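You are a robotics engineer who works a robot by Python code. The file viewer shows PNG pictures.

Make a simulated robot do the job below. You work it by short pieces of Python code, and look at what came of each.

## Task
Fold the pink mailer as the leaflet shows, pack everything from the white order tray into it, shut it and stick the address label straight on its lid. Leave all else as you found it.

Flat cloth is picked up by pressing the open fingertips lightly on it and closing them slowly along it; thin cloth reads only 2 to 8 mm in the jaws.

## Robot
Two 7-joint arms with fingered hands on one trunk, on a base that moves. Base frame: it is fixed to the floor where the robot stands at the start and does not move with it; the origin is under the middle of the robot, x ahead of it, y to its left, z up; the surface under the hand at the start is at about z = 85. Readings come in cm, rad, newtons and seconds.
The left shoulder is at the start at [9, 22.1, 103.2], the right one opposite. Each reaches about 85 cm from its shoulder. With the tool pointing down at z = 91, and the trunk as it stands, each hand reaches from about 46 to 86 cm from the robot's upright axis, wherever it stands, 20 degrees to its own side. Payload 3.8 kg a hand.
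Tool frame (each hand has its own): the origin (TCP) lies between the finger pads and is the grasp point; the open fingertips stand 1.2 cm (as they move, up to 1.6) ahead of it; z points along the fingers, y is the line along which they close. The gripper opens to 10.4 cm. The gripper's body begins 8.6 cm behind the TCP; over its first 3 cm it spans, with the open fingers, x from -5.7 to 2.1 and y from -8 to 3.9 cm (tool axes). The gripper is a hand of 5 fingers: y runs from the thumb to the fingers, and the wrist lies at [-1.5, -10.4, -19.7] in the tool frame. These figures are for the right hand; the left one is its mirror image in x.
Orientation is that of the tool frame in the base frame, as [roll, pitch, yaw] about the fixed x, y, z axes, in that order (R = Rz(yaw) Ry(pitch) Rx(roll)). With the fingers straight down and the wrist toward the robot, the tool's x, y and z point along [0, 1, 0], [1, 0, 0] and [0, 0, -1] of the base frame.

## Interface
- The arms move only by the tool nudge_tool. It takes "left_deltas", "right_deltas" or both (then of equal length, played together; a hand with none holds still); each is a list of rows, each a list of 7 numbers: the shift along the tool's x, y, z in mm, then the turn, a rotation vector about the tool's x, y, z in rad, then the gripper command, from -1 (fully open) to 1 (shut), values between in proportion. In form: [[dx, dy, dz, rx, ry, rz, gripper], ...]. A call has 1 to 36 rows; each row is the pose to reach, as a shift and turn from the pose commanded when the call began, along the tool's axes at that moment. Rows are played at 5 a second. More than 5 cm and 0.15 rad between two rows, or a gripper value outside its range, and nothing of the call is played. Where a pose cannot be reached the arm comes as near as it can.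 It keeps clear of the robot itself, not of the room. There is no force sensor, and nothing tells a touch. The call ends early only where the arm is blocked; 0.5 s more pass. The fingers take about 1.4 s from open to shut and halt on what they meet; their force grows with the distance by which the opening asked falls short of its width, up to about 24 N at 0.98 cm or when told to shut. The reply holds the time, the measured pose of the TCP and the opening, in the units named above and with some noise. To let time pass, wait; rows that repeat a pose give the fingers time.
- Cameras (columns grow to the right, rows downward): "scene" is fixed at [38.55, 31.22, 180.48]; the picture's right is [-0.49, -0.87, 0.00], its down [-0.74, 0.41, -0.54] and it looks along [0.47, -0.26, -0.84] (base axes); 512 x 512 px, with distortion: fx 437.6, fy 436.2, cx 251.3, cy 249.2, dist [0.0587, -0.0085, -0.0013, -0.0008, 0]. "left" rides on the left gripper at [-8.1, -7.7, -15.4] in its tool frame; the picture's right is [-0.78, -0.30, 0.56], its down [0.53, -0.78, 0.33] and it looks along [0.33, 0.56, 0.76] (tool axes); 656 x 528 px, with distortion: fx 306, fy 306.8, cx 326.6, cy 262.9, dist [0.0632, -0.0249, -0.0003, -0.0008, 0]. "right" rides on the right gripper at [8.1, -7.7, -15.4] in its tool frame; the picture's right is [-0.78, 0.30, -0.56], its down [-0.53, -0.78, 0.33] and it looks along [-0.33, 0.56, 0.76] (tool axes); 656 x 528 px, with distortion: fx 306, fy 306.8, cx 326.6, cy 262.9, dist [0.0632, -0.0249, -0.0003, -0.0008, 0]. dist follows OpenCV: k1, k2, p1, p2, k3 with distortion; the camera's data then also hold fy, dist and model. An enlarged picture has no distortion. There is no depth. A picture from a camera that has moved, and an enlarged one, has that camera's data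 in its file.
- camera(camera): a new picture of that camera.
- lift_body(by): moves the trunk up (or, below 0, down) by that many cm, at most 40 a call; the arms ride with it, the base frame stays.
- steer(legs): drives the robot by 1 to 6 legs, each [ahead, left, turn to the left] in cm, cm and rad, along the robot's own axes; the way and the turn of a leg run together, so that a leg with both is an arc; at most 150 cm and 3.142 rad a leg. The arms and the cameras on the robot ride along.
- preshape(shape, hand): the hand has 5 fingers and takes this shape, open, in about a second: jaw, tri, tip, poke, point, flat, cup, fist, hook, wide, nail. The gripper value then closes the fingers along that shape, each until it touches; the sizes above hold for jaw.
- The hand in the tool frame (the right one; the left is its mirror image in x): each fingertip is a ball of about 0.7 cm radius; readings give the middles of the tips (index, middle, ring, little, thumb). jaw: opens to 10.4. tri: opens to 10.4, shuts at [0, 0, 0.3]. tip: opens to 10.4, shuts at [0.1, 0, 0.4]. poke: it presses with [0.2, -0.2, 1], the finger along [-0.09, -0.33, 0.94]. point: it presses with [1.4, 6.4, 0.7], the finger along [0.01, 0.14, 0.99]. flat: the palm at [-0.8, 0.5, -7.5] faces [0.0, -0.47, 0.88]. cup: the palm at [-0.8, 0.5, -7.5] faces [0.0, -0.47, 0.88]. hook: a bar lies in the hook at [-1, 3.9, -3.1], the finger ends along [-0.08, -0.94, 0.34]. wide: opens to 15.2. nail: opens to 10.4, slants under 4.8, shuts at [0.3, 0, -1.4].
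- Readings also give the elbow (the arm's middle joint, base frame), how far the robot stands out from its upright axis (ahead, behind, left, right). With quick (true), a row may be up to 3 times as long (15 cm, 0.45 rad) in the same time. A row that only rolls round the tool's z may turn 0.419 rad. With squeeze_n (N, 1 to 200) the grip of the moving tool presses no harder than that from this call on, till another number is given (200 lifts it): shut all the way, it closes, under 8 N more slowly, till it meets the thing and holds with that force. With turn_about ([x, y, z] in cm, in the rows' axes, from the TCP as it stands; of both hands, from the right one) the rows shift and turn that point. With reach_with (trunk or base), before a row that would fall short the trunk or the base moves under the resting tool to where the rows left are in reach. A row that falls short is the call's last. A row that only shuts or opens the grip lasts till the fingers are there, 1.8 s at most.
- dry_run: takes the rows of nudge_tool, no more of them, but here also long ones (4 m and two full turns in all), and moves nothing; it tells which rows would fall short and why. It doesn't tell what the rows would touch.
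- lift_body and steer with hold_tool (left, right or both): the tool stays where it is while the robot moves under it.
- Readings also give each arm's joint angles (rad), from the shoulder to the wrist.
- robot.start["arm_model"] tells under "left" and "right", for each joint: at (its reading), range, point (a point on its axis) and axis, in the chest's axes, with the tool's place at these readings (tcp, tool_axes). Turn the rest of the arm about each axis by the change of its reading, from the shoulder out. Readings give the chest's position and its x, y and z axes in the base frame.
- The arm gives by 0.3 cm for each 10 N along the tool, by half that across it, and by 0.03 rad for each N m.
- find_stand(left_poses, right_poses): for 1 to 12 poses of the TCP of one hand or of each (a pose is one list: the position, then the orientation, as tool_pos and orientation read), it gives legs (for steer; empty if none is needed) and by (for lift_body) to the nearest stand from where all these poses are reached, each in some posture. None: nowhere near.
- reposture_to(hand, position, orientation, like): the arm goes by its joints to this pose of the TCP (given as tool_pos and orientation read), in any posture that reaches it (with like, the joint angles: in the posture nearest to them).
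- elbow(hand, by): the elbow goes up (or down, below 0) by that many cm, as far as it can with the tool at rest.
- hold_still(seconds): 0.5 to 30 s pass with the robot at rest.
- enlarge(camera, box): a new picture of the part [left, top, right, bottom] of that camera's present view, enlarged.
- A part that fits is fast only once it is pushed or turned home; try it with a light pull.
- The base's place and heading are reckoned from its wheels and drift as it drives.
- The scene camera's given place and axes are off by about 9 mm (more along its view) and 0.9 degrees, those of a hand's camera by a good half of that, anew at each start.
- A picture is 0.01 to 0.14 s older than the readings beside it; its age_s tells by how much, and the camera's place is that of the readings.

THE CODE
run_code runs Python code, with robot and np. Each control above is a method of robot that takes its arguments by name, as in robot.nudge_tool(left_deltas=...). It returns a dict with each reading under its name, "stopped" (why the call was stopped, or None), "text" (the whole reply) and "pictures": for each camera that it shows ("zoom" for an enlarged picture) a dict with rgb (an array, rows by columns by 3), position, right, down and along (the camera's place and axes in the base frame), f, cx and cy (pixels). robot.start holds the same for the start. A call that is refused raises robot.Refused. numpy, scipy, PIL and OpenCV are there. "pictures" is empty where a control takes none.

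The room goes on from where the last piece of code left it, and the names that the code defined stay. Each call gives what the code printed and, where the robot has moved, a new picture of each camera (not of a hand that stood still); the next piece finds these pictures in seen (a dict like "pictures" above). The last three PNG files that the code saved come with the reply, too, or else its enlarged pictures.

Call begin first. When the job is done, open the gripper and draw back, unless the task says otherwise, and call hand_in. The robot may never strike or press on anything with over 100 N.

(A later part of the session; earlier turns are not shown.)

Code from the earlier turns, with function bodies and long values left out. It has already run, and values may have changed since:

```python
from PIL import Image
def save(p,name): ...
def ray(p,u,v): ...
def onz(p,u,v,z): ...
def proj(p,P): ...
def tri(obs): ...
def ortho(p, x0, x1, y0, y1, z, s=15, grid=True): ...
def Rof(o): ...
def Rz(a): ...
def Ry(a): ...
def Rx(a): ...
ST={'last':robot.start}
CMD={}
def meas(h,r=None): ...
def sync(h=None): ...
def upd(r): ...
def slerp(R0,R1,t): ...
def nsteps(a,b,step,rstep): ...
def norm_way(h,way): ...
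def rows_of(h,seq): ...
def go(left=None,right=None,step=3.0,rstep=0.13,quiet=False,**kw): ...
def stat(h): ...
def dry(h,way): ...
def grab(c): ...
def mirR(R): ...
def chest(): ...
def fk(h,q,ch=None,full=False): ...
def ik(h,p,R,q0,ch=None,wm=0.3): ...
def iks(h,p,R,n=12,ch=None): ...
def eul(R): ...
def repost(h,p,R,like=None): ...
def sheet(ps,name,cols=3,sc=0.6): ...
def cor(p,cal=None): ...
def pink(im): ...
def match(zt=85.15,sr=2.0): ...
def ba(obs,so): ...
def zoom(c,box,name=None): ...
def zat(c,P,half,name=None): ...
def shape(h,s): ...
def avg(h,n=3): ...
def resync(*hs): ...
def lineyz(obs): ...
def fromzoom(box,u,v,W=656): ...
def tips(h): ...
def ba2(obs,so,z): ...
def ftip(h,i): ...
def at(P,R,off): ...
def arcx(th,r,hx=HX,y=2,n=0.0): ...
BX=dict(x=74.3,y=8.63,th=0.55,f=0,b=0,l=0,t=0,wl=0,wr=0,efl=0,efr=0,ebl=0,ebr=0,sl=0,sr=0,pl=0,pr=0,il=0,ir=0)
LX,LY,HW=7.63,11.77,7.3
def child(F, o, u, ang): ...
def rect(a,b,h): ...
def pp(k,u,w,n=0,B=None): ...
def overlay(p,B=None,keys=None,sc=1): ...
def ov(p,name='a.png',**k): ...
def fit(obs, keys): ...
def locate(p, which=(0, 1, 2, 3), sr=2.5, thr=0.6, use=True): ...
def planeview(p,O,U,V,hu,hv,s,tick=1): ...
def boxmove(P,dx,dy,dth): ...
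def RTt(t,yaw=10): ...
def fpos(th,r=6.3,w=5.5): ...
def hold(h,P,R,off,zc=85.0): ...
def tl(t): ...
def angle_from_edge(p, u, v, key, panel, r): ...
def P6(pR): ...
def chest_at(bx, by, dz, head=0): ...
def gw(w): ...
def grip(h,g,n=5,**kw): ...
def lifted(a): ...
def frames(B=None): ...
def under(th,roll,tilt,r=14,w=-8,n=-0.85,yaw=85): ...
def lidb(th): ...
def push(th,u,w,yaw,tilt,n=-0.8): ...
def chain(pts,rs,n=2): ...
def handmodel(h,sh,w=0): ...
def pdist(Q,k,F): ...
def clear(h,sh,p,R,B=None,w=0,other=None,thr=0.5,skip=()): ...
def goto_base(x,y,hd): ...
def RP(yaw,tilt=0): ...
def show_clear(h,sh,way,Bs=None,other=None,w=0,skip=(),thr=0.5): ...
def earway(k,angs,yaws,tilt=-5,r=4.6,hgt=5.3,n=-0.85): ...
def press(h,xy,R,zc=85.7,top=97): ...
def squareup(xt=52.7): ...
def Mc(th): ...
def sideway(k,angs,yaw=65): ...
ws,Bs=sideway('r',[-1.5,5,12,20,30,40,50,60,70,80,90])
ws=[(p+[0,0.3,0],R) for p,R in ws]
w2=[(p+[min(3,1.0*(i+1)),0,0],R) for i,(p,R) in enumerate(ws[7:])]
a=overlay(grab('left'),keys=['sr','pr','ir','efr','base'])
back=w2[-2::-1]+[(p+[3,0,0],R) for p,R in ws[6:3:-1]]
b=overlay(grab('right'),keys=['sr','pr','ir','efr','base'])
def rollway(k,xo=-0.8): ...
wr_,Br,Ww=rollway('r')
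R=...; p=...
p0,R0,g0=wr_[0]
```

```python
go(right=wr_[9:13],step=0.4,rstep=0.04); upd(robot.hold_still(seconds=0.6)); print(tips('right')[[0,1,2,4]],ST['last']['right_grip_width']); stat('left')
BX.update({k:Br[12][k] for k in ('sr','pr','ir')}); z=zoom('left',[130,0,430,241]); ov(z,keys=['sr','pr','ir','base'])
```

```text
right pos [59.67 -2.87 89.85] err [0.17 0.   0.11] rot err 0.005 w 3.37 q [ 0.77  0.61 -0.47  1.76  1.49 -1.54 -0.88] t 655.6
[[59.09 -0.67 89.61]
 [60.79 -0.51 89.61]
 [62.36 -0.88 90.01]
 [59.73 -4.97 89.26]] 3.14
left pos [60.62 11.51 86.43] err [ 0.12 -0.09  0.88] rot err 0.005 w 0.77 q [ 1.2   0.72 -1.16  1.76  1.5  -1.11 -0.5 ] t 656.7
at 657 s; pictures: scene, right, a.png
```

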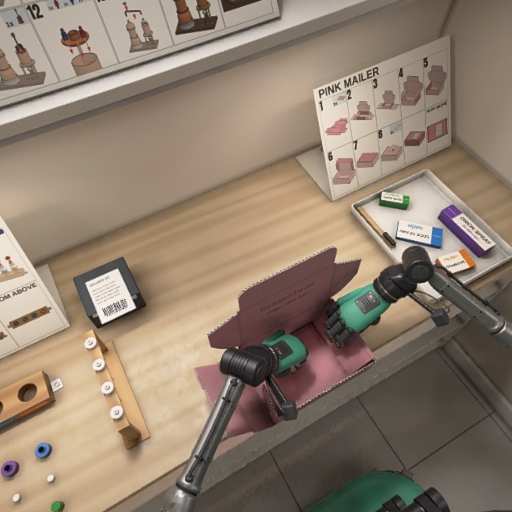

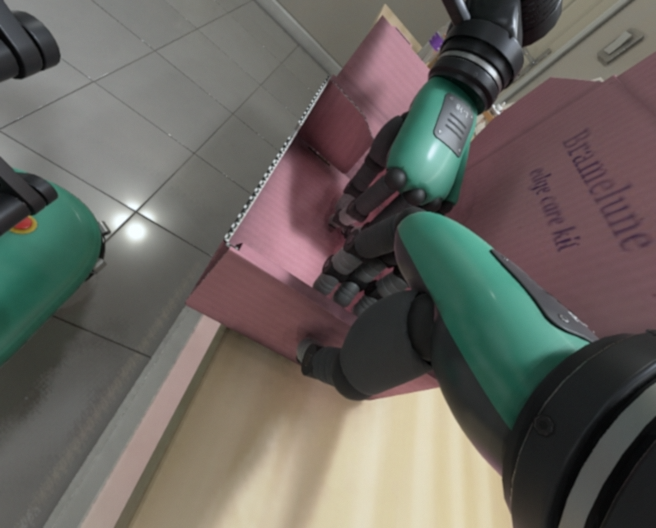

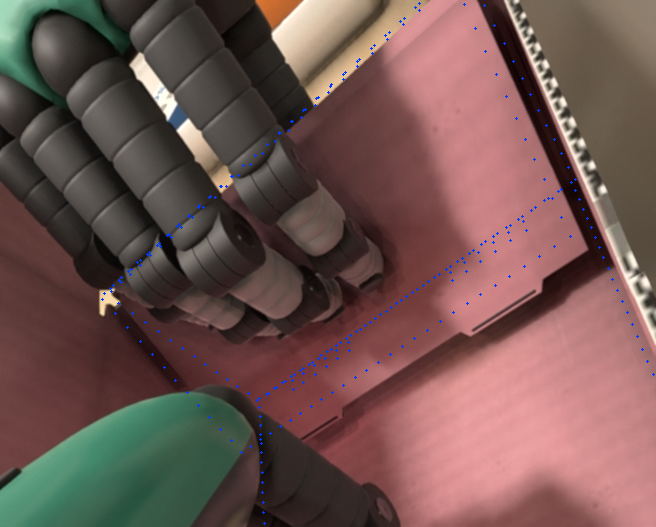

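```python
go(right=wr_[13:],step=0.3,rstep=0.03); upd(robot.hold_still(seconds=0.6)); print(ST['last']['right_grip_width'])
a=zoom('left',[190,30,430,223])
p,R=CMD['right']; go(right=[(p+[0,-0.15,-0.5],RP(90,0),gw(1.0)),(None,None,gw(0.3))],step=0.3); upd(robot.hold_still(seconds=1)); print(ST['last']['right_grip_width'],tips('right')[[0,1,2,4]])
b=zoom('left',[190,30,430,223]); sheet([a,b],'a.png',2,0.9)
```

```text
right pos [59.78 -3.35 89.46] err [0.28 0.25 0.46] rot err 0.009 w 2.1 q [ 0.85  0.6  -0.56  1.77  1.39 -1.61 -0.81] t 658.7
2.1
right pos [59.58 -3.48 89.27] err [0.08 0.27 0.77] rot err 0.018 w 2.08 q [ 0.82  0.61 -0.54  1.77  1.42 -1.58 -0.84] t 660.3
2.08 [[58.98 -1.76 89.02]
 [60.68 -1.66 89.01]
 [62.33 -1.77 89.33]
 [59.56 -4.66 89.2 ]]
at 661 s; pictures: scene, right, a.png
```

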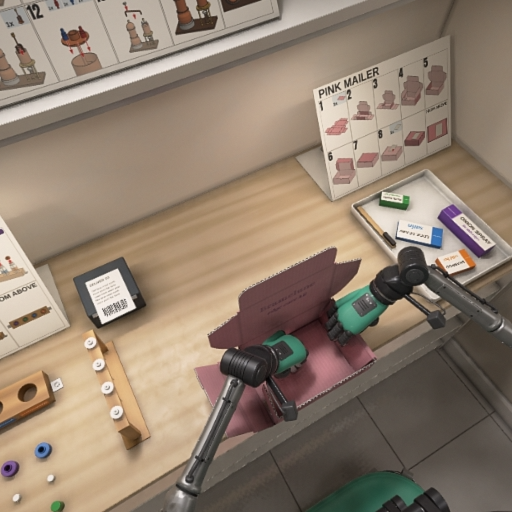

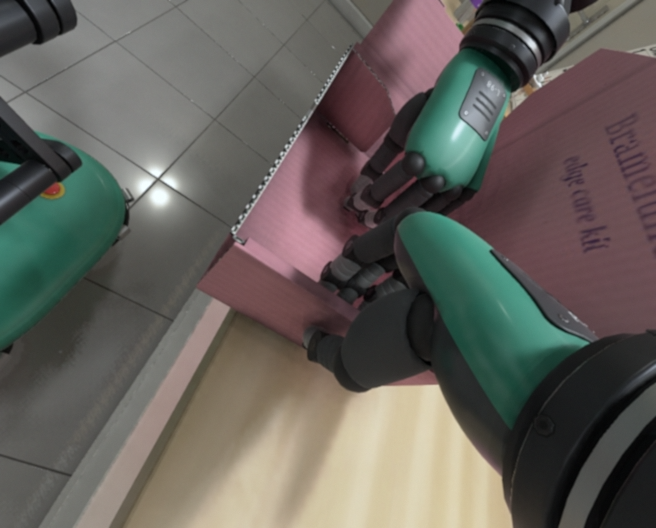

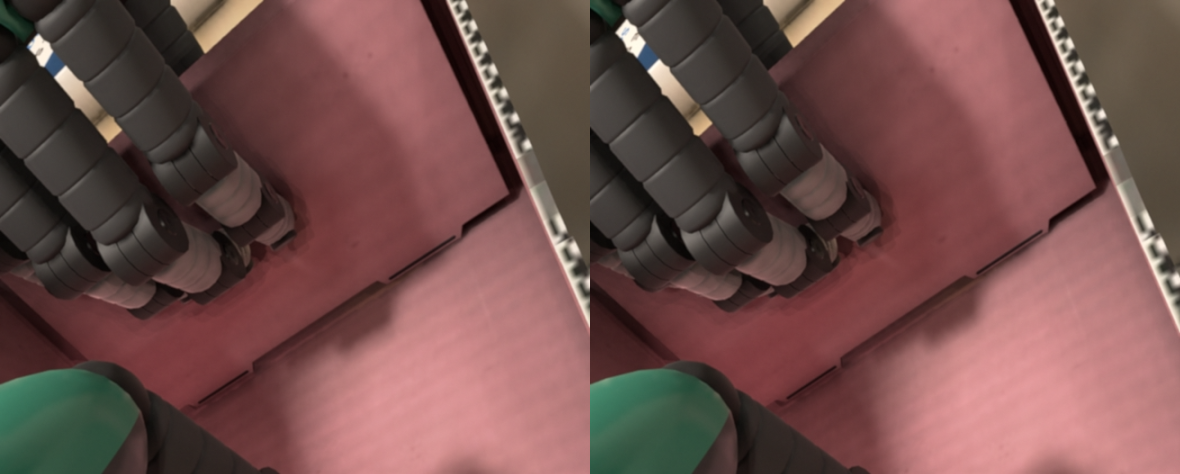

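```python
p,R=CMD['right']; ims=[]
for dz in (0.7,1.2):
    go(right=[(p+[0,0.1,dz],R,gw(0.3))],step=0.25); upd(robot.hold_still(seconds=0.8)); print(ST['last']['right_grip_width'],tips('right')[[0,1,2,4]].ravel())
    ims.append(zoom('left',[190,30,430,223]))
sheet(ims,'a.png',2,0.9)
```

```text
right pos [59.71 -3.56 89.52] err [0.21 0.09 0.32] rot err 0.010 w 2.02 q [ 0.83  0.61 -0.54  1.77  1.42 -1.59 -0.83] t 662.0
2.02 [59.1  -1.85 89.27 60.8  -1.75 89.25 62.38 -1.86 89.54 59.7  -4.79 89.34]
right pos [59.67 -3.55 89.39] err [ 0.17  0.1  -0.31] rot err 0.007 w 1.87 q [ 0.83  0.61 -0.54  1.77  1.42 -1.6  -0.82] t 663.8
1.8 [59.03 -1.83 89.01 60.79 -1.78 89.06 62.4  -1.92 89.51 59.67 -4.76 89.21]
at 665 s; pictures: scene, a.png
```

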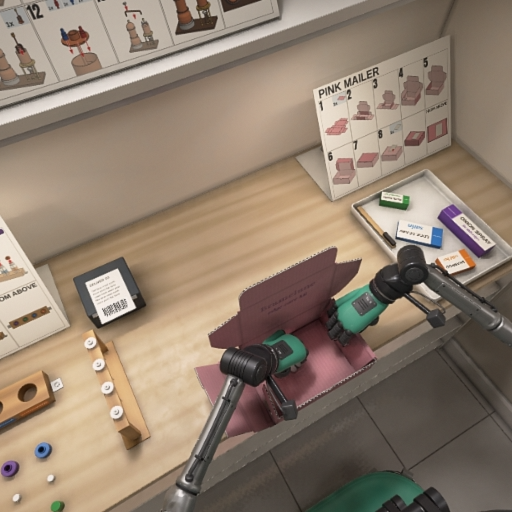

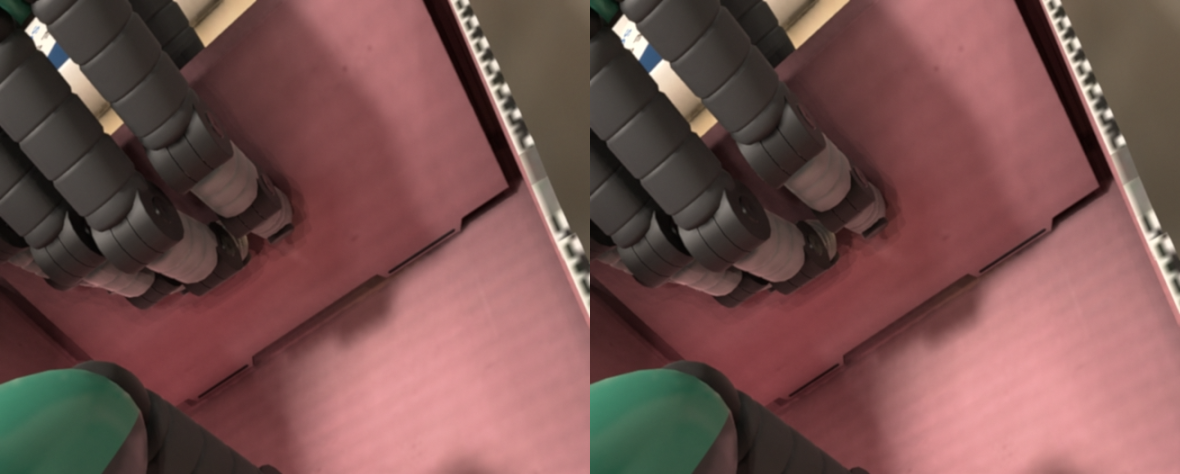

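```python
z=zoom('left',[300,80,410,168],'a.png')
z2=zoom('left',[190,30,430,223])
Image.fromarray(ortho(cor(z2),51,69,-7,3,85.17,45)).save('b.png')
print(pp('base',-4,-11),ST['last']['right_fingertips'])
z3=zoom('right',[190,210,400,379],'c.png')
```

```text
[56.3 -3.4 85.1] [[0.65, 1.7, 0.4], [-1.11, 1.75, 0.35], [-2.72, 1.61, -0.1], [-4.33, 1.48, -1.22], [0.01, -1.23, 0.18]]
at 665 s; pictures: a.png, b.png, c.png
```

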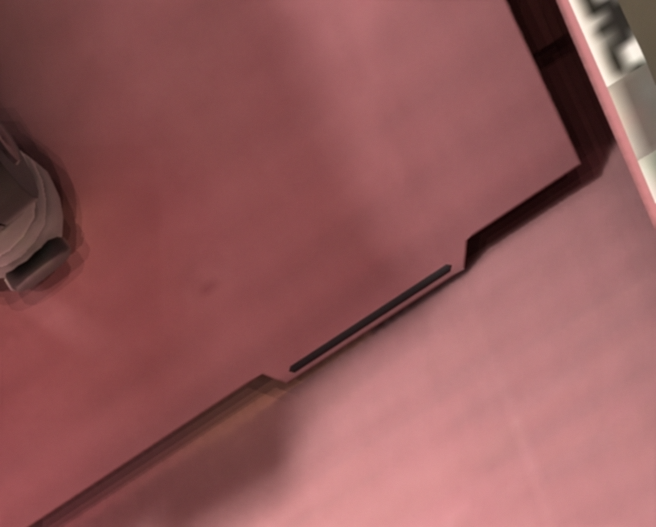

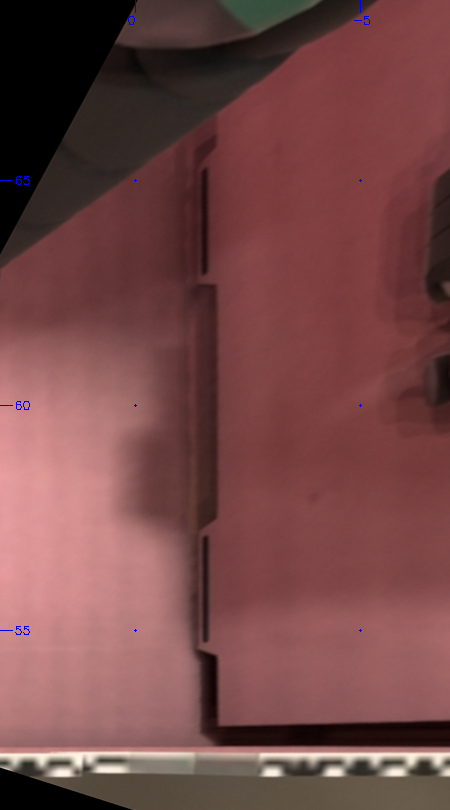

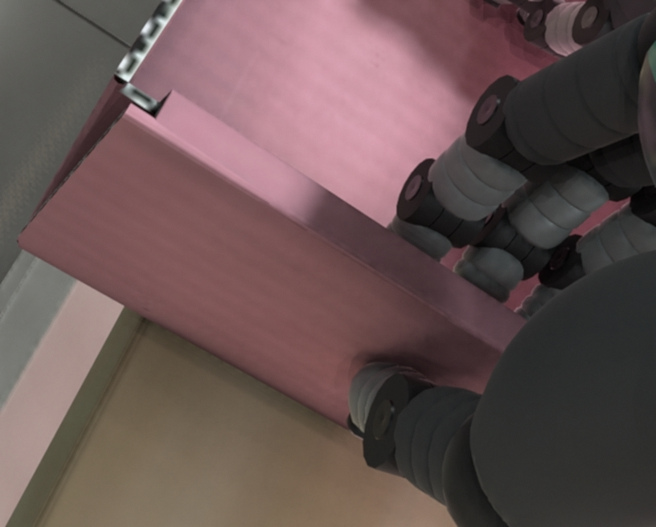

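```python
Tb=np.array([59.55,-4.9,89.25]); ims=[]
for t in (5,10):
    R=RP(90,t); go(right=[(Tb-R@np.array([0,-1.25,0.2]),R,gw(0.2))],step=0.25,rstep=0.03); upd(robot.hold_still(seconds=0.8)); print(ST['last']['right_grip_width'],tips('right')[[0,1,2,4]].ravel())
    ims.append(zoom('left',[190,30,430,223]))
sheet(ims,'a.png',2,0.9)
```

```text
right pos [59.69 -3.59 89.35] err [ 0.14  0.08 -0.21] rot err 0.008 w 1.77 q [ 0.78  0.62 -0.49  1.77  1.47 -1.56 -0.87] t 665.7
1.68 [59.08 -2.07 89.23 60.8  -1.84 89.24 62.44 -2.12 89.69 59.65 -4.65 89.14]
right pos [59.67 -3.77 89.52] err [ 0.12 -0.07 -0.14] rot err 0.004 w 1.57 q [ 0.74  0.62 -0.44  1.75  1.53 -1.53 -0.92] t 668.0
1.56 [59.19 -2.37 89.48 60.8  -2.27 89.53 62.33 -2.3  89.88 59.79 -4.66 89.11]
at 670 s; pictures: scene, right, a.png
```

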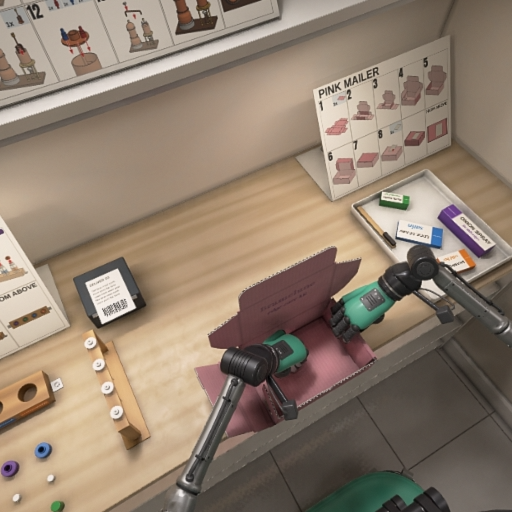

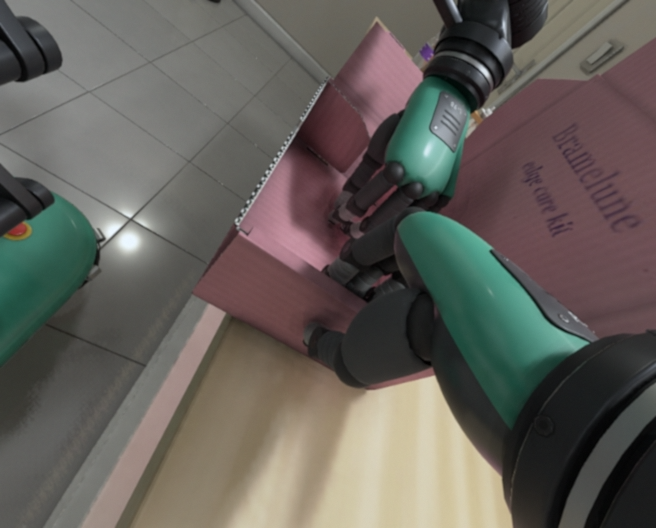

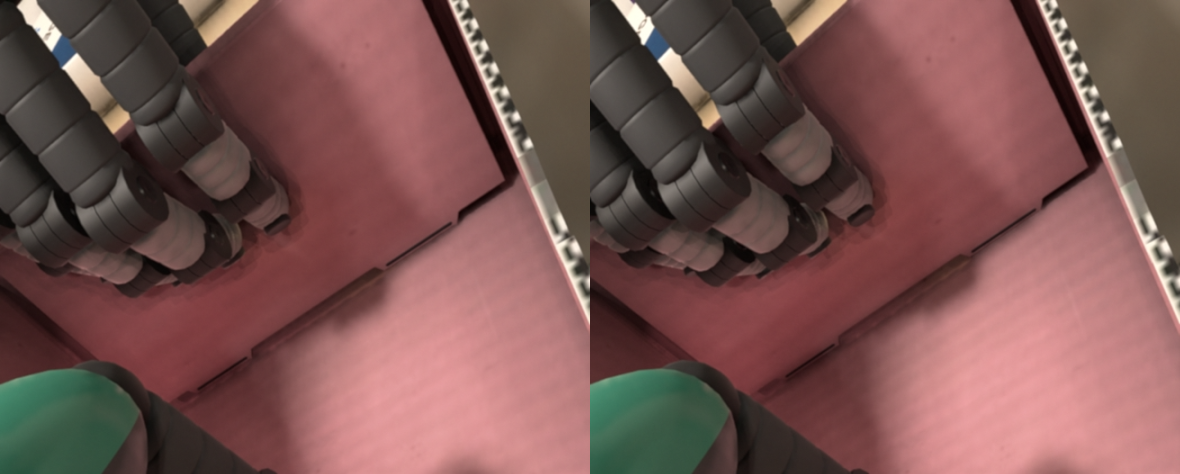

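```python
z2=zoom('left',[190,30,430,223])
a=ortho(cor(z2),51,69,-7,3,85.17,30)
z3=zoom('right',[190,210,330,323]); z=zoom('left',[300,70,410,158])
sheet([z3,z,a],'a.png',3,0.8); print(ST['last']['right_fingertips'])
zs=zoom('scene',[310,305,395,390],'b.png')
```

```text
[[0.52, 1.37, 0.28], [-1.09, 1.48, 0.25], [-2.62, 1.51, -0.1], [-4.31, 1.44, -1.24], [-0.08, -0.95, 0.25]]
at 670 s; pictures: a.png, b.png
```

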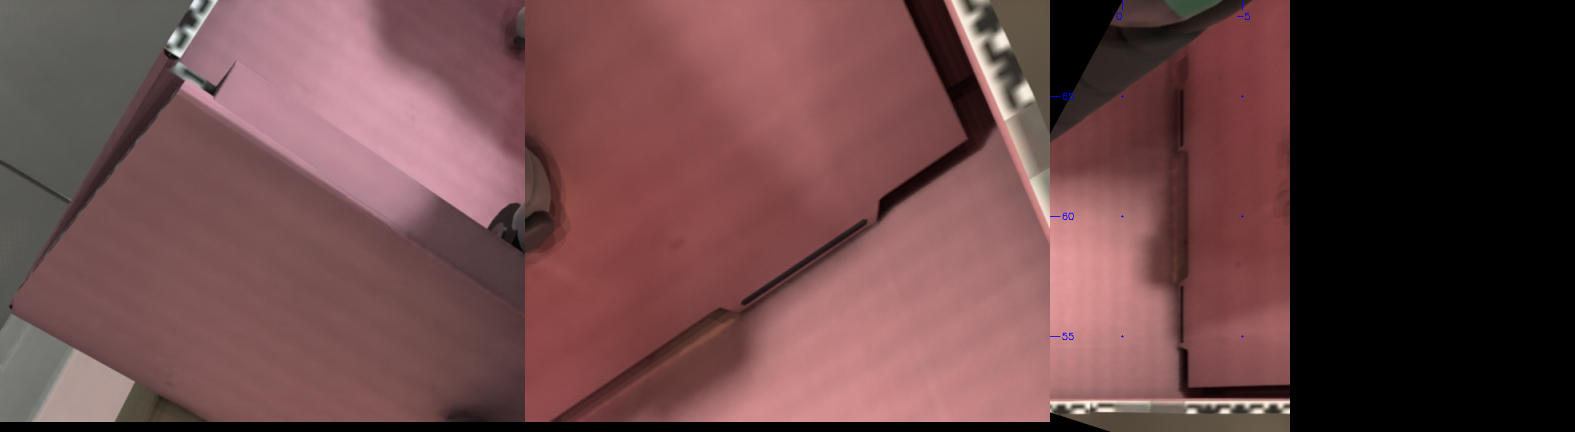

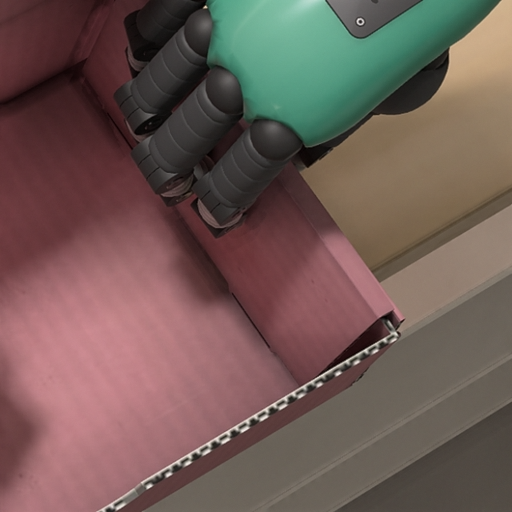

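```python
ims=[]
for t in (15,20):
    R=RP(90,t); go(right=[(Tb+[0,-0.1,-0.1]-R@np.array([0,-1.1,0.2]),R,gw(0.0))],step=0.25,rstep=0.03); upd(robot.hold_still(seconds=0.8)); print(ST['last']['right_grip_width'],tips('right')[[0,1,2,4]].ravel())
    z=zoom('left',[190,30,430,223]); ims.append(z); ims.append(ortho(cor(z),51,69,-7,3,85.17,29))
Image.fromarray(np.concatenate([(i['rgb'] if isinstance(i,dict) else i)[:520] for i in (ims[1],ims[2],ims[3])],1)).save('a.png')
```

```text
right pos [59.86 -3.93 89.48] err [ 0.31  0.06 -0.15] rot err 0.006 w 1.26 q [ 0.7   0.62 -0.39  1.73  1.59 -1.51 -0.98] t 670.6
1.23 [59.23 -2.68 89.35 60.96 -2.53 89.53 62.49 -2.54 89.97 59.88 -4.82 89.19]
right pos [59.73 -3.97 89.45] err [ 0.18  0.06 -0.26] rot err 0.005 w 0.96 q [ 0.65  0.62 -0.34  1.71  1.65 -1.49 -1.03] t 672.8
0.96 [59.04 -2.82 89.51 60.79 -2.77 89.57 62.43 -2.66 90.01 59.72 -4.63 88.99]
at 674 s; pictures: scene, right, a.png
```

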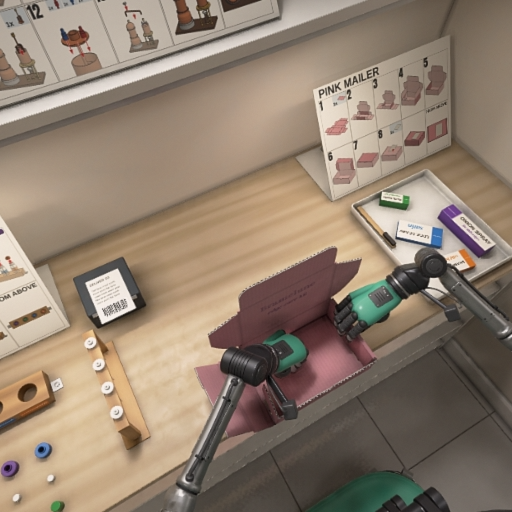

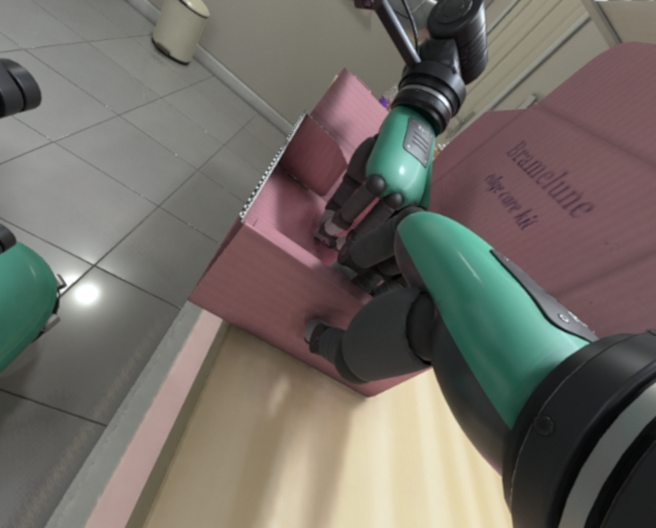

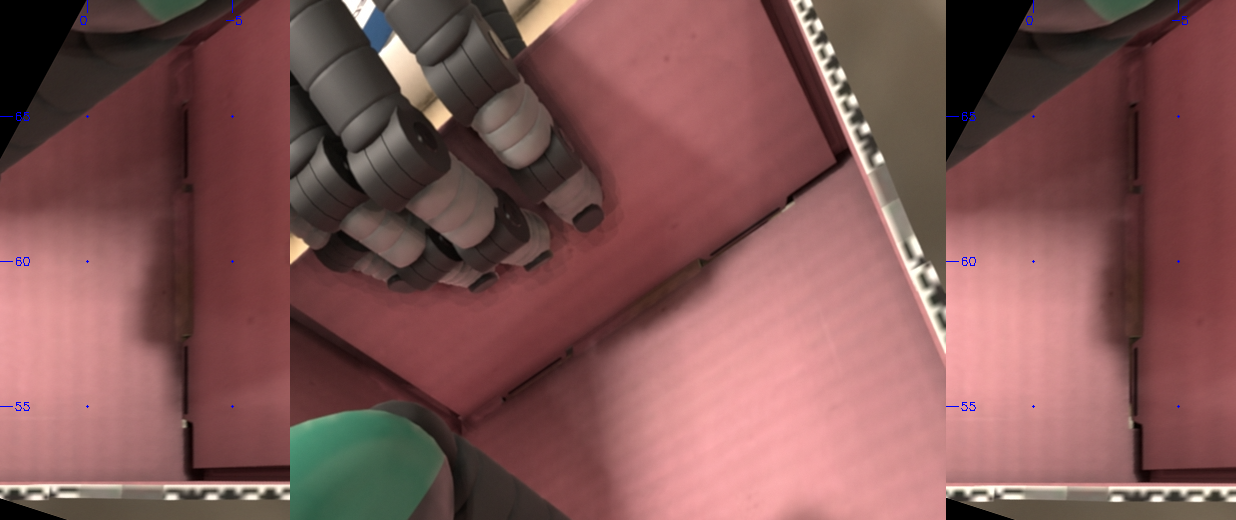

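```python
ims=[]
for t in (12,4):
    R=RP(90,t); go(right=[(Tb+[0,0.0,-0.25]-R@np.array([0,-1.0,0.2]),R,gw(0.0))],step=0.25,rstep=0.03); upd(robot.hold_still(seconds=0.8)); print(ST['last']['right_grip_width'],tips('right')[[0,1,2,4]].ravel())
    ims.append(zoom('left',[250,60,410,189]))
for w in (0.7,1.2,1.8,2.6):
    go(right=[(None,None,gw(w))],quiet=True); upd(robot.hold_still(seconds=0.6)); print(w,ST['last']['right_grip_width'],tips('right')[[1,4]].ravel())
ims.append(zoom('left',[250,60,410,189]))
sheet(ims,'a.png',3,0.7)
```

```text
right pos [59.78 -3.95 89.42] err [0.23 0.01 0.02] rot err 0.005 w 1.01 q [ 0.72  0.63 -0.41  1.74  1.56 -1.51 -0.95] t 675.0
1.0 [59.08 -2.9  89.35 60.73 -2.8  89.36 62.55 -2.67 89.76 59.77 -4.66 89.06]
right pos [59.64 -3.71 89.56] err [0.09 0.21 0.29] rot err 0.011 w 0.89 q [ 0.79  0.62 -0.5   1.77  1.46 -1.56 -0.86] t 677.4
0.75 [58.95 -2.91 89.39 61.01 -2.7  89.46 62.55 -2.75 89.81 59.79 -4.59 89.33]
0.7 0.85 [61.02 -2.79 89.36 59.78 -4.99 89.2 ]
1.2 1.34 [60.74 -2.54 89.13 59.66 -4.84 89.07]
1.8 1.8 [60.76 -2.37 89.06 59.63 -5.64 88.9 ]
2.6 2.62 [60.79 -1.93 89.04 59.58 -6.1  88.87]
at 684 s; pictures: scene, right, a.png
```

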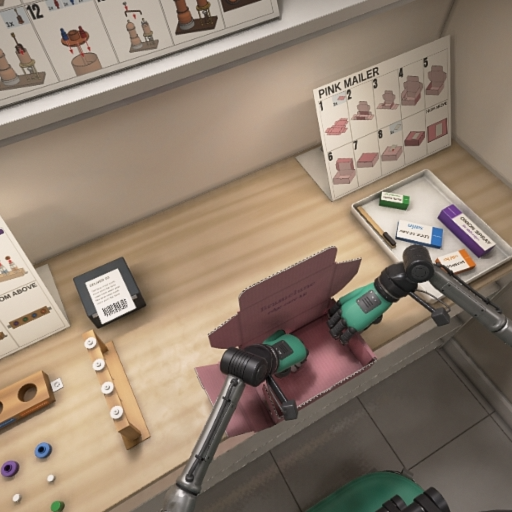

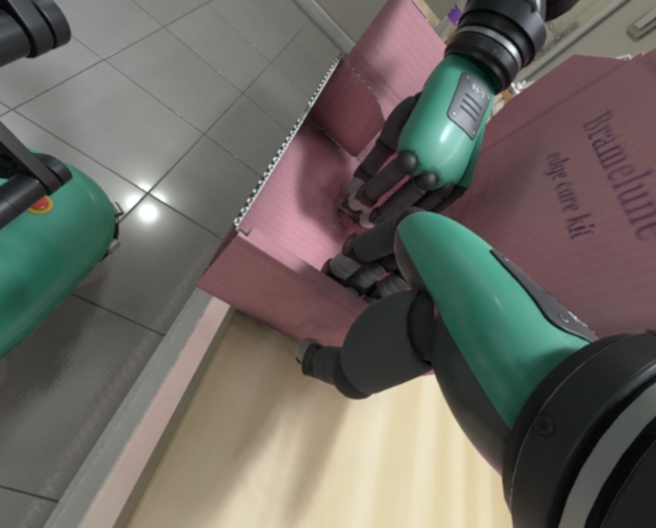

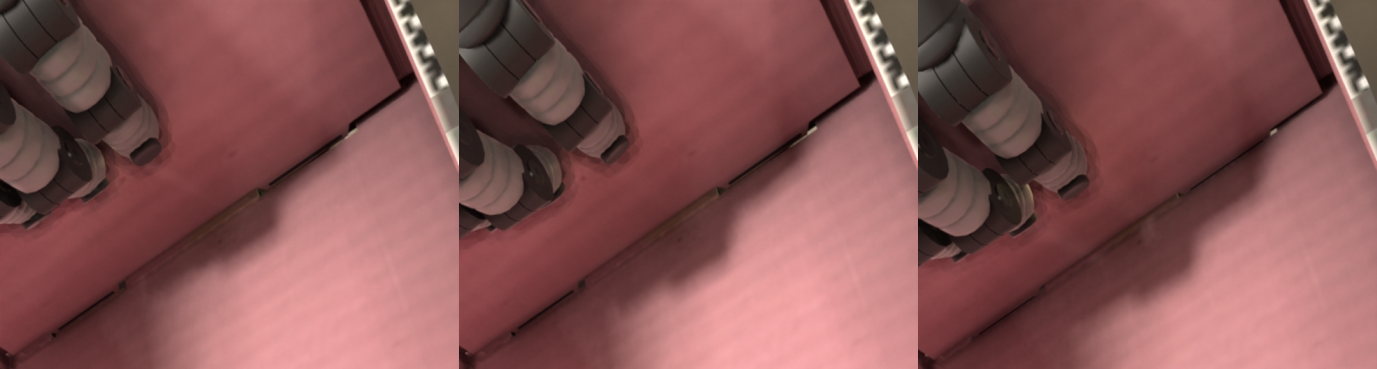

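```python
p,R=CMD['right']; go(right=[(p,R,gw(4)),(p+[0,0,8],R,gw(4)),([54,-8,101],RP(50),gw(4))],step=1.5,quiet=True)
BX.update(sr=90,pr=90,ir=90,efr=90,ebr=90)
a=zoom('left',[180,0,440,209]); b=zat('right',[60,-3,89],100); sheet([overlay(a,keys=['sr','pr','ir','base']),b],'a.png',2,0.9)
```

```text
at 688 s; pictures: scene, right, a.png
```

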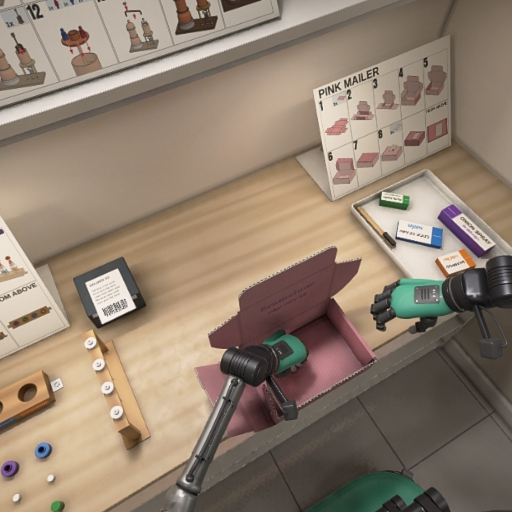

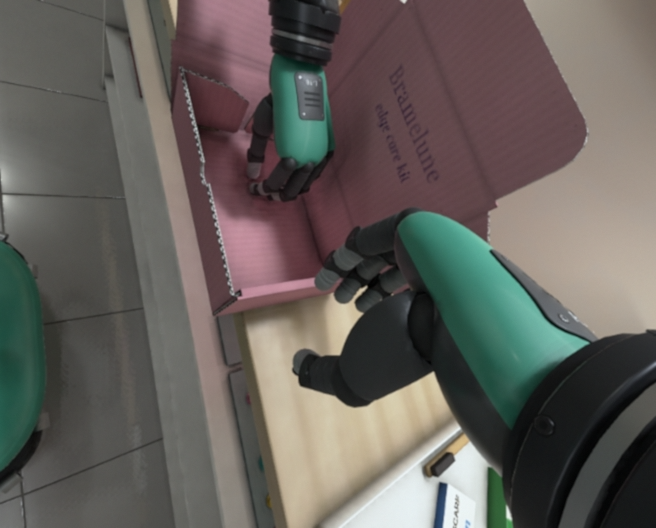

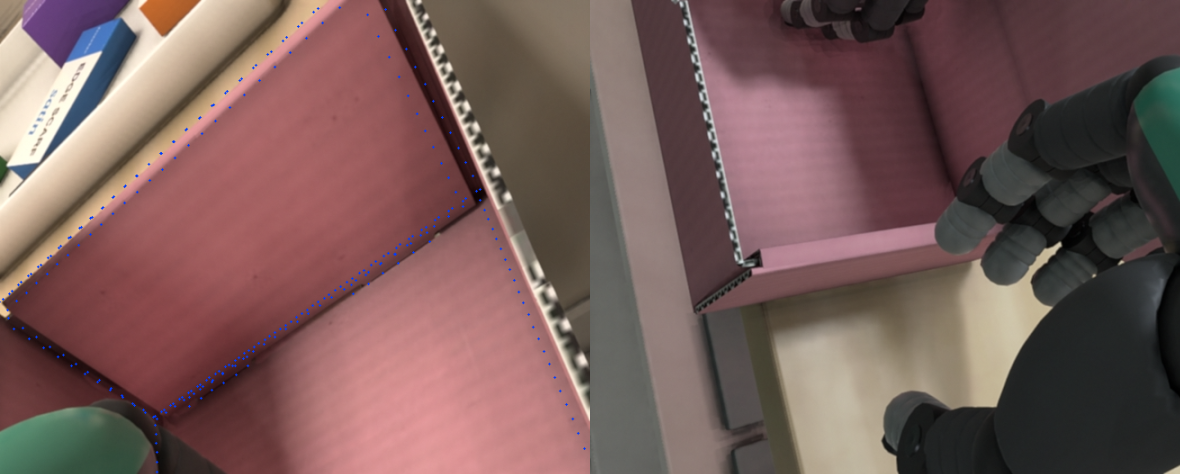

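```python
BX.update(x=60.2,y=7.8)
go(right=[([54,-12,101],RP(60),0.86)],left=[([60.5,11.6,101],None),([54,26,104],RP(-60))],quiet=True); grip('left',gw(5.3),n=5); print(ST['last']['right_fingertips'])
HR=(np.array([60.3,3.8,86.4]),RP(80)); print(clear('right','jaw',*HR,w=0.7,skip=('base','table')))
press('right',(60.3,3.8),RP(80),zc=85.55,top=98)
wl_,Bl,Ww=rollway('l')
for i,(yw,tl_) in enumerate([(70,26),(72,27),(78,30),(85,33)]):
    p,R,g=wl_[i]; off=np.array([0,5.3/2+0.7,0.35]); T=p+R@off; R=RP(-yw,tl_); wl_[i]=(T-R@off,R,g)
for i,((p,R,g),B,w) in enumerate(zip(wl_,Bl,Ww)): print(i,p,(p+R@[1.5,-10.4,-19.7]).round(),clear('left','jaw',p,R,B,w,('right','jaw',*CMD['right'],0.7),0.0))
print(dry('left',wl_).split('\n')[0])
pl=grab('left'); pr=grab('right'); sheet([overlay(pl),overlay(pr)],'a.png',2,1)
```

```text
left width 5.16 [[-0.6, 3.3, 0.34], [1.12, 3.48, 0.31], [2.74, 3.38, 0.06], [4.25, 3.64, -1.28], [-0.04, -3.47, 0.35]]
[[0.58, 1.14, 0.5], [-1.11, 1.16, 0.46], [-2.74, 1.05, 0.01], [-4.32, 1.29, -1.2], [0.07, -1.13, 0.31]]
[]
right pos [60.33  3.63 86.59] err [ 0.03 -0.17  1.04] rot err 0.010 w 0.78 q [ 0.85  0.53 -0.71  1.78  1.23 -1.41 -0.58] t 698.3
0 [58.31 33.98 91.8 ] [ 54.  51. 105.] ['palm-RACK 0.5']
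1 [58.42 32.05 93.88] [ 54.  50. 107.] ['index-il -0.8', 'middle-il -0.5', 'ring-il -0.0']
2 [58.75 29.42 95.5 ] [ 56.  48. 107.] ['index-il -0.3', 'middle-il -0.3']
3 [59.13 26.28 96.32] [ 59.  46. 107.] []
4 [59.39 23.04 96.38] [ 61.  43. 106.] ['wrist-RACK 1.2']
5 [59.39 20.54 95.76] [ 61.  41. 106.] ['wrist-RACK 0.8']
6 [59.4  19.52 94.9 ] [ 61.  40. 105.] ['wrist-RACK 0.4']
7 [59.4  18.71 93.72] [ 61.  39. 104.] ['wrist-RACK -0.1']
8 [59.4  17.99 92.35] [ 61.  38. 102.] ['wrist-RACK -0.5']
9 [59.4  17.79 91.7 ] [ 61.  36. 104.] []
10 [59.4  17.81 90.96] [ 61.  34. 106.] []
11 [59.4  17.99 90.31] [ 61.  32. 107.] []
12 [59.4  18.27 89.74] [ 61.  31. 108.] []
13 [59.4  18.63 89.3 ] [ 61.  30. 109.] []
14 [59.4 19.  89. ] [ 61.  29. 109.] []
every row is in reach
at 698 s; pictures: scene, right, left, a.png
```

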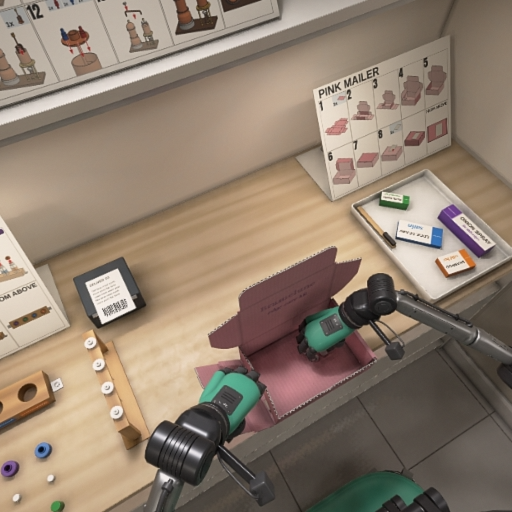

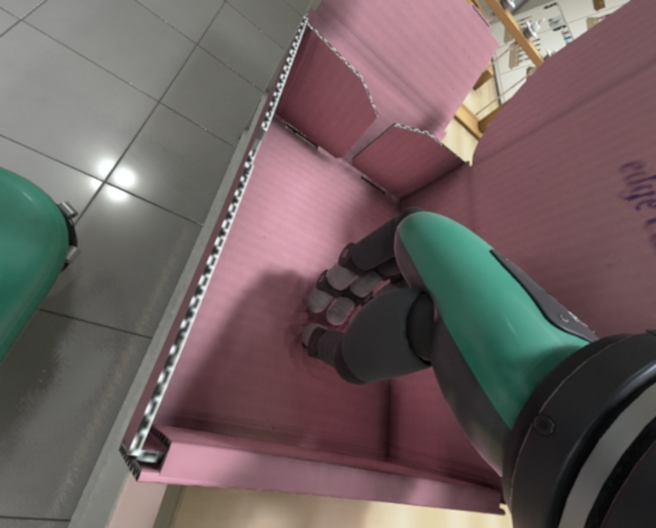

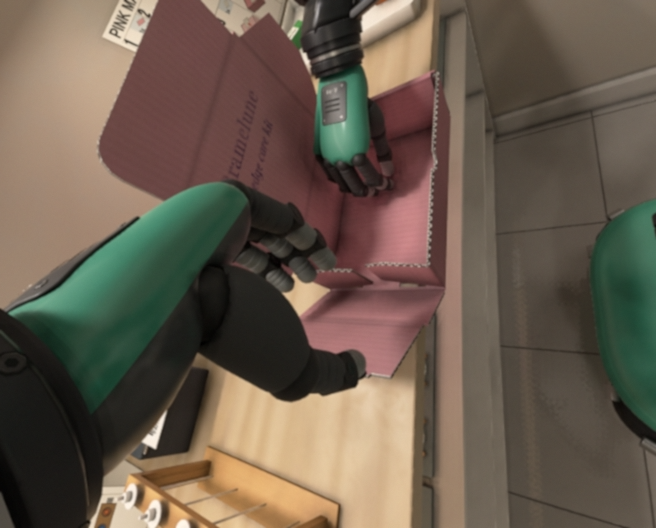

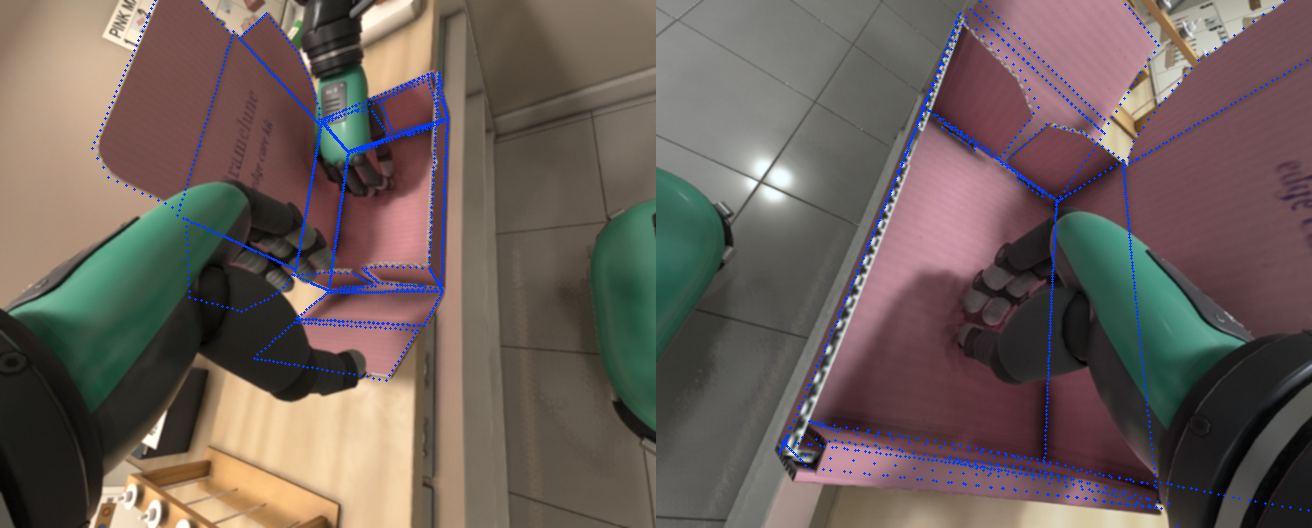

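```python
for i,dx in enumerate([-2.8,-2.6,-2.0,-1.2,-0.5]):
    p,R,g=wl_[i]; wl_[i]=(p+[dx,0,0],R,g)
p0,R0,g0=wl_[0]; p0=p0+[0,-0.4,0.4]; wl_[0]=(p0,R0,g0)
pre=[(p0+[-1,0,10],R0,g0),(p0+[-0.5,0.2,4],R0,g0)]
for p,R,g in pre+wl_[:2]: print(clear('left','jaw',p,R,BX,5.3,None,0.3))
go(left=pre,quiet=True); resync('left')
go(left=wl_[:9],step=0.8,rstep=0.06); print(tips('left')[[1,4]]); stat('right')
BX.update({k:Bl[8][k] for k in ('sl','pl','il')}); ov(grab('right'),keys=['sl','pl','il','efl','ebl','base'])
```

```text
[]
[]
[]
['index-il -0.8', 'middle-il -0.5', 'ring-il -0.0']
left pos [59.31 18.39 92.5 ] err [-0.09  0.4   0.15] rot err 0.005 w 5.31 q [ 1.08  1.05 -1.11  1.68  2.53 -1.   -1.47] t 709.0
[[60.29 15.5  94.18]
 [59.28 20.97 90.15]]
right pos [60.2   3.62 86.48] err [-0.1  -0.18  0.93] rot err 0.007 w 0.7 q [ 0.85  0.53 -0.71  1.78  1.23 -1.41 -0.58] t 709.0
at 709 s; pictures: scene, left, a.png
```

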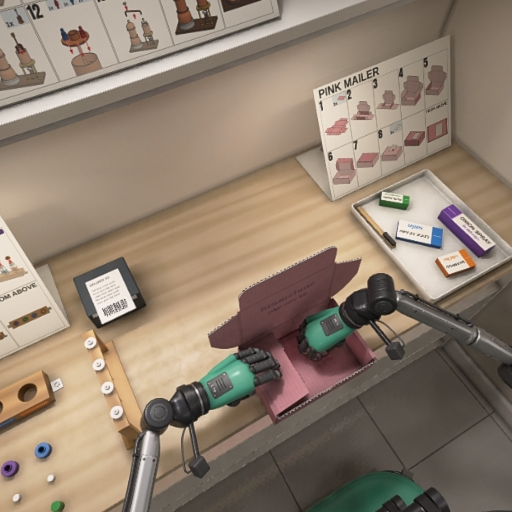

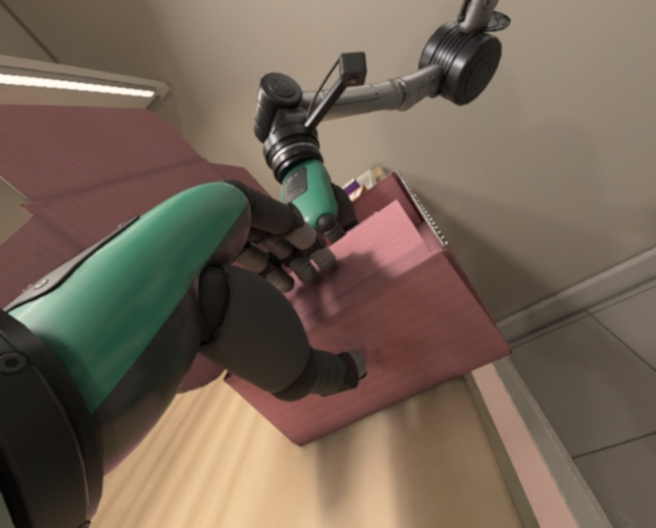

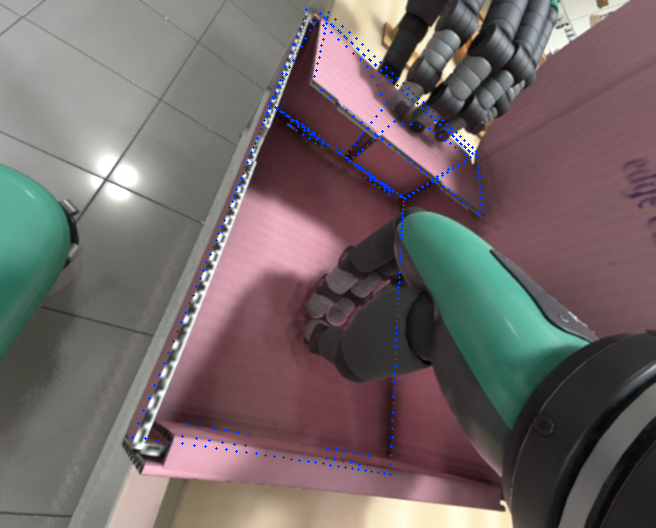

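```python
go(left=[(p+[0,-0.3,-0.1],R,g) for p,R,g in wl_[9:13]],step=0.4,rstep=0.04); upd(robot.hold_still(seconds=0.6)); print(tips('left')[[1,4]].ravel(),ST['last']['left_grip_width'])
Tb=np.array([59.4,20.1,88.9]); ims=[]
for t,w in ((8,2.3),(12,1.4),(17,0.3)):
    R=RP(-90,t); go(left=[(Tb-R@np.array([0,-(max(w,1.0)/2+0.65),0.2]),R,gw(w))],step=0.25,rstep=0.03); upd(robot.hold_still(seconds=0.8)); print(ST['last']['left_grip_width'],tips('left')[[1,4]].ravel())
z=zoom('right',[230,30,470,223]); o=ortho(cor(z),51,69,12,22,85.17,29)
Image.fromarray(np.concatenate([z['rgb'][:520],o[:520]],1)).save('a.png')
```

```text
left pos [59.27 18.33 89.8 ] err [-0.13  0.36  0.16] rot err 0.003 w 3.2 q [ 1.39  0.98 -1.34  1.78  1.99 -1.04 -0.95] t 712.6
[60.34 15.85 89.65 59.24 20.37 89.21] 3.14
left pos [59.31 18.87 89.3 ] err [-0.09  0.52 -0.05] rot err 0.006 w 2.41 q [ 1.38  0.98 -1.34  1.77  2.   -1.04 -0.98] t 714.7
2.42 [60.32 16.66 89.31 59.22 20.33 88.98]
left pos [59.32 19.1  89.35] err [-0.08  0.28 -0.03] rot err 0.007 w 1.8 q [ 1.36  1.01 -1.35  1.76  2.1  -1.01 -1.08] t 716.8
1.82 [60.42 17.34 89.37 59.41 20.31 88.88]
left pos [59.16 19.28 89.31] err [-0.24  0.22 -0.12] rot err 0.007 w 1.73 q [ 1.3   1.04 -1.31  1.75  2.19 -0.99 -1.17] t 718.6
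1.73 [60.2  17.59 89.53 59.22 20.34 88.77]
at 719 s; pictures: scene, left, a.png
```

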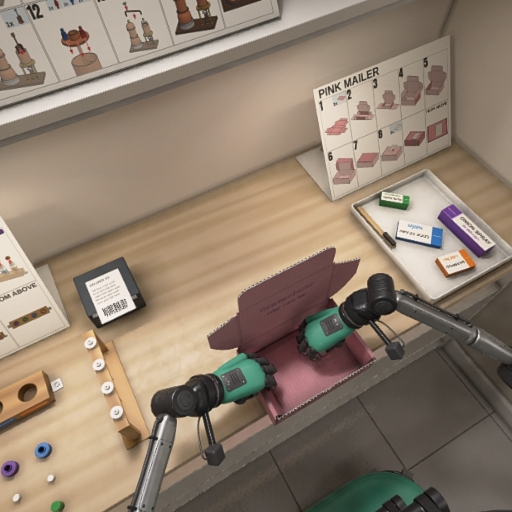

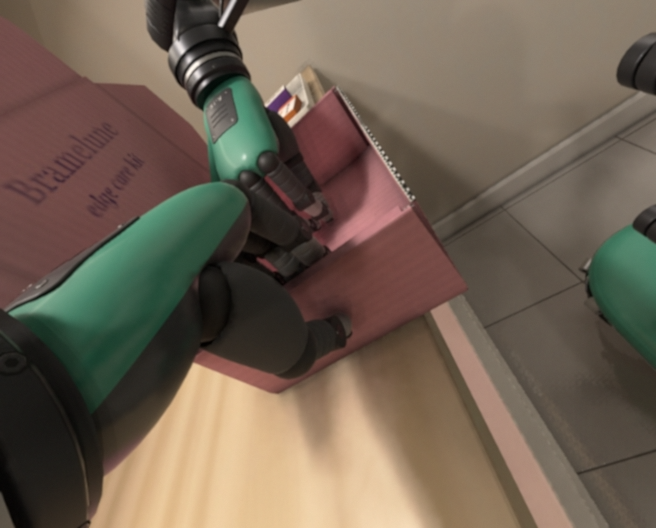

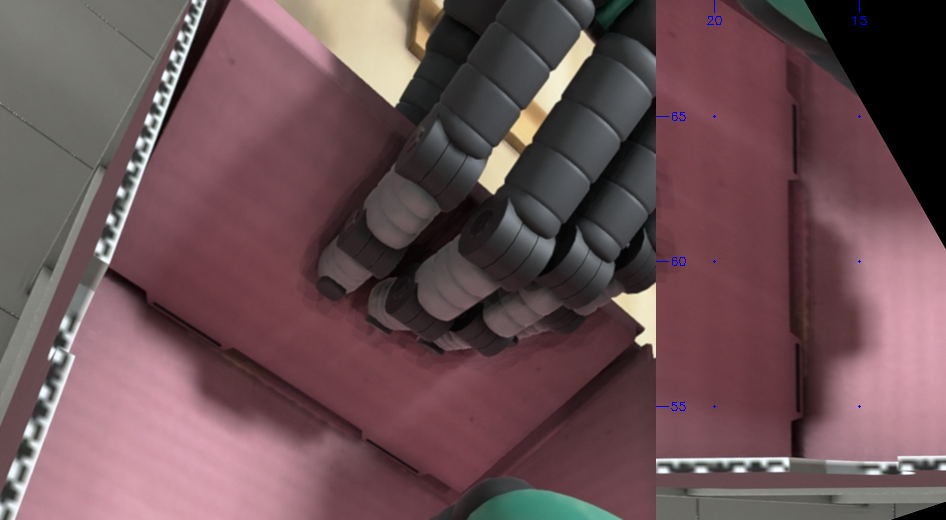

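```python
outs=[]
for t,dz in ((22,0.1),(27,0.25)):
    R=RP(-90,t); go(left=[(Tb+[0,0.1,dz]-R@np.array([0,-1.1,0.2]),R,gw(0.0))],step=0.25,rstep=0.03); upd(robot.hold_still(seconds=0.8)); print(ST['last']['left_grip_width'],tips('left')[[1,4]].ravel())
    z=zoom('right',[230,30,470,223]); outs.append(ortho(cor(z),51,69,12,22,85.17,29)[:520])
Image.fromarray(np.concatenate([z['rgb'][:520]]+outs,1)).save('a.png')
```

```text
left pos [59.26 19.48 89.35] err [-0.14  0.22 -0.25] rot err 0.013 w 1.65 q [ 1.24  1.05 -1.26  1.72  2.29 -0.99 -1.27] t 720.5
1.67 [60.41 17.95 89.65 59.26 20.41 88.76]
left pos [59.15 19.54 89.4 ] err [-0.25  0.23 -0.43] rot err 0.013 w 1.59 q [ 1.18  1.06 -1.23  1.7   2.37 -0.99 -1.37] t 722.5
1.53 [60.15 18.16 89.75 59.06 20.42 88.71]
at 724 s; pictures: scene, left, a.png
```

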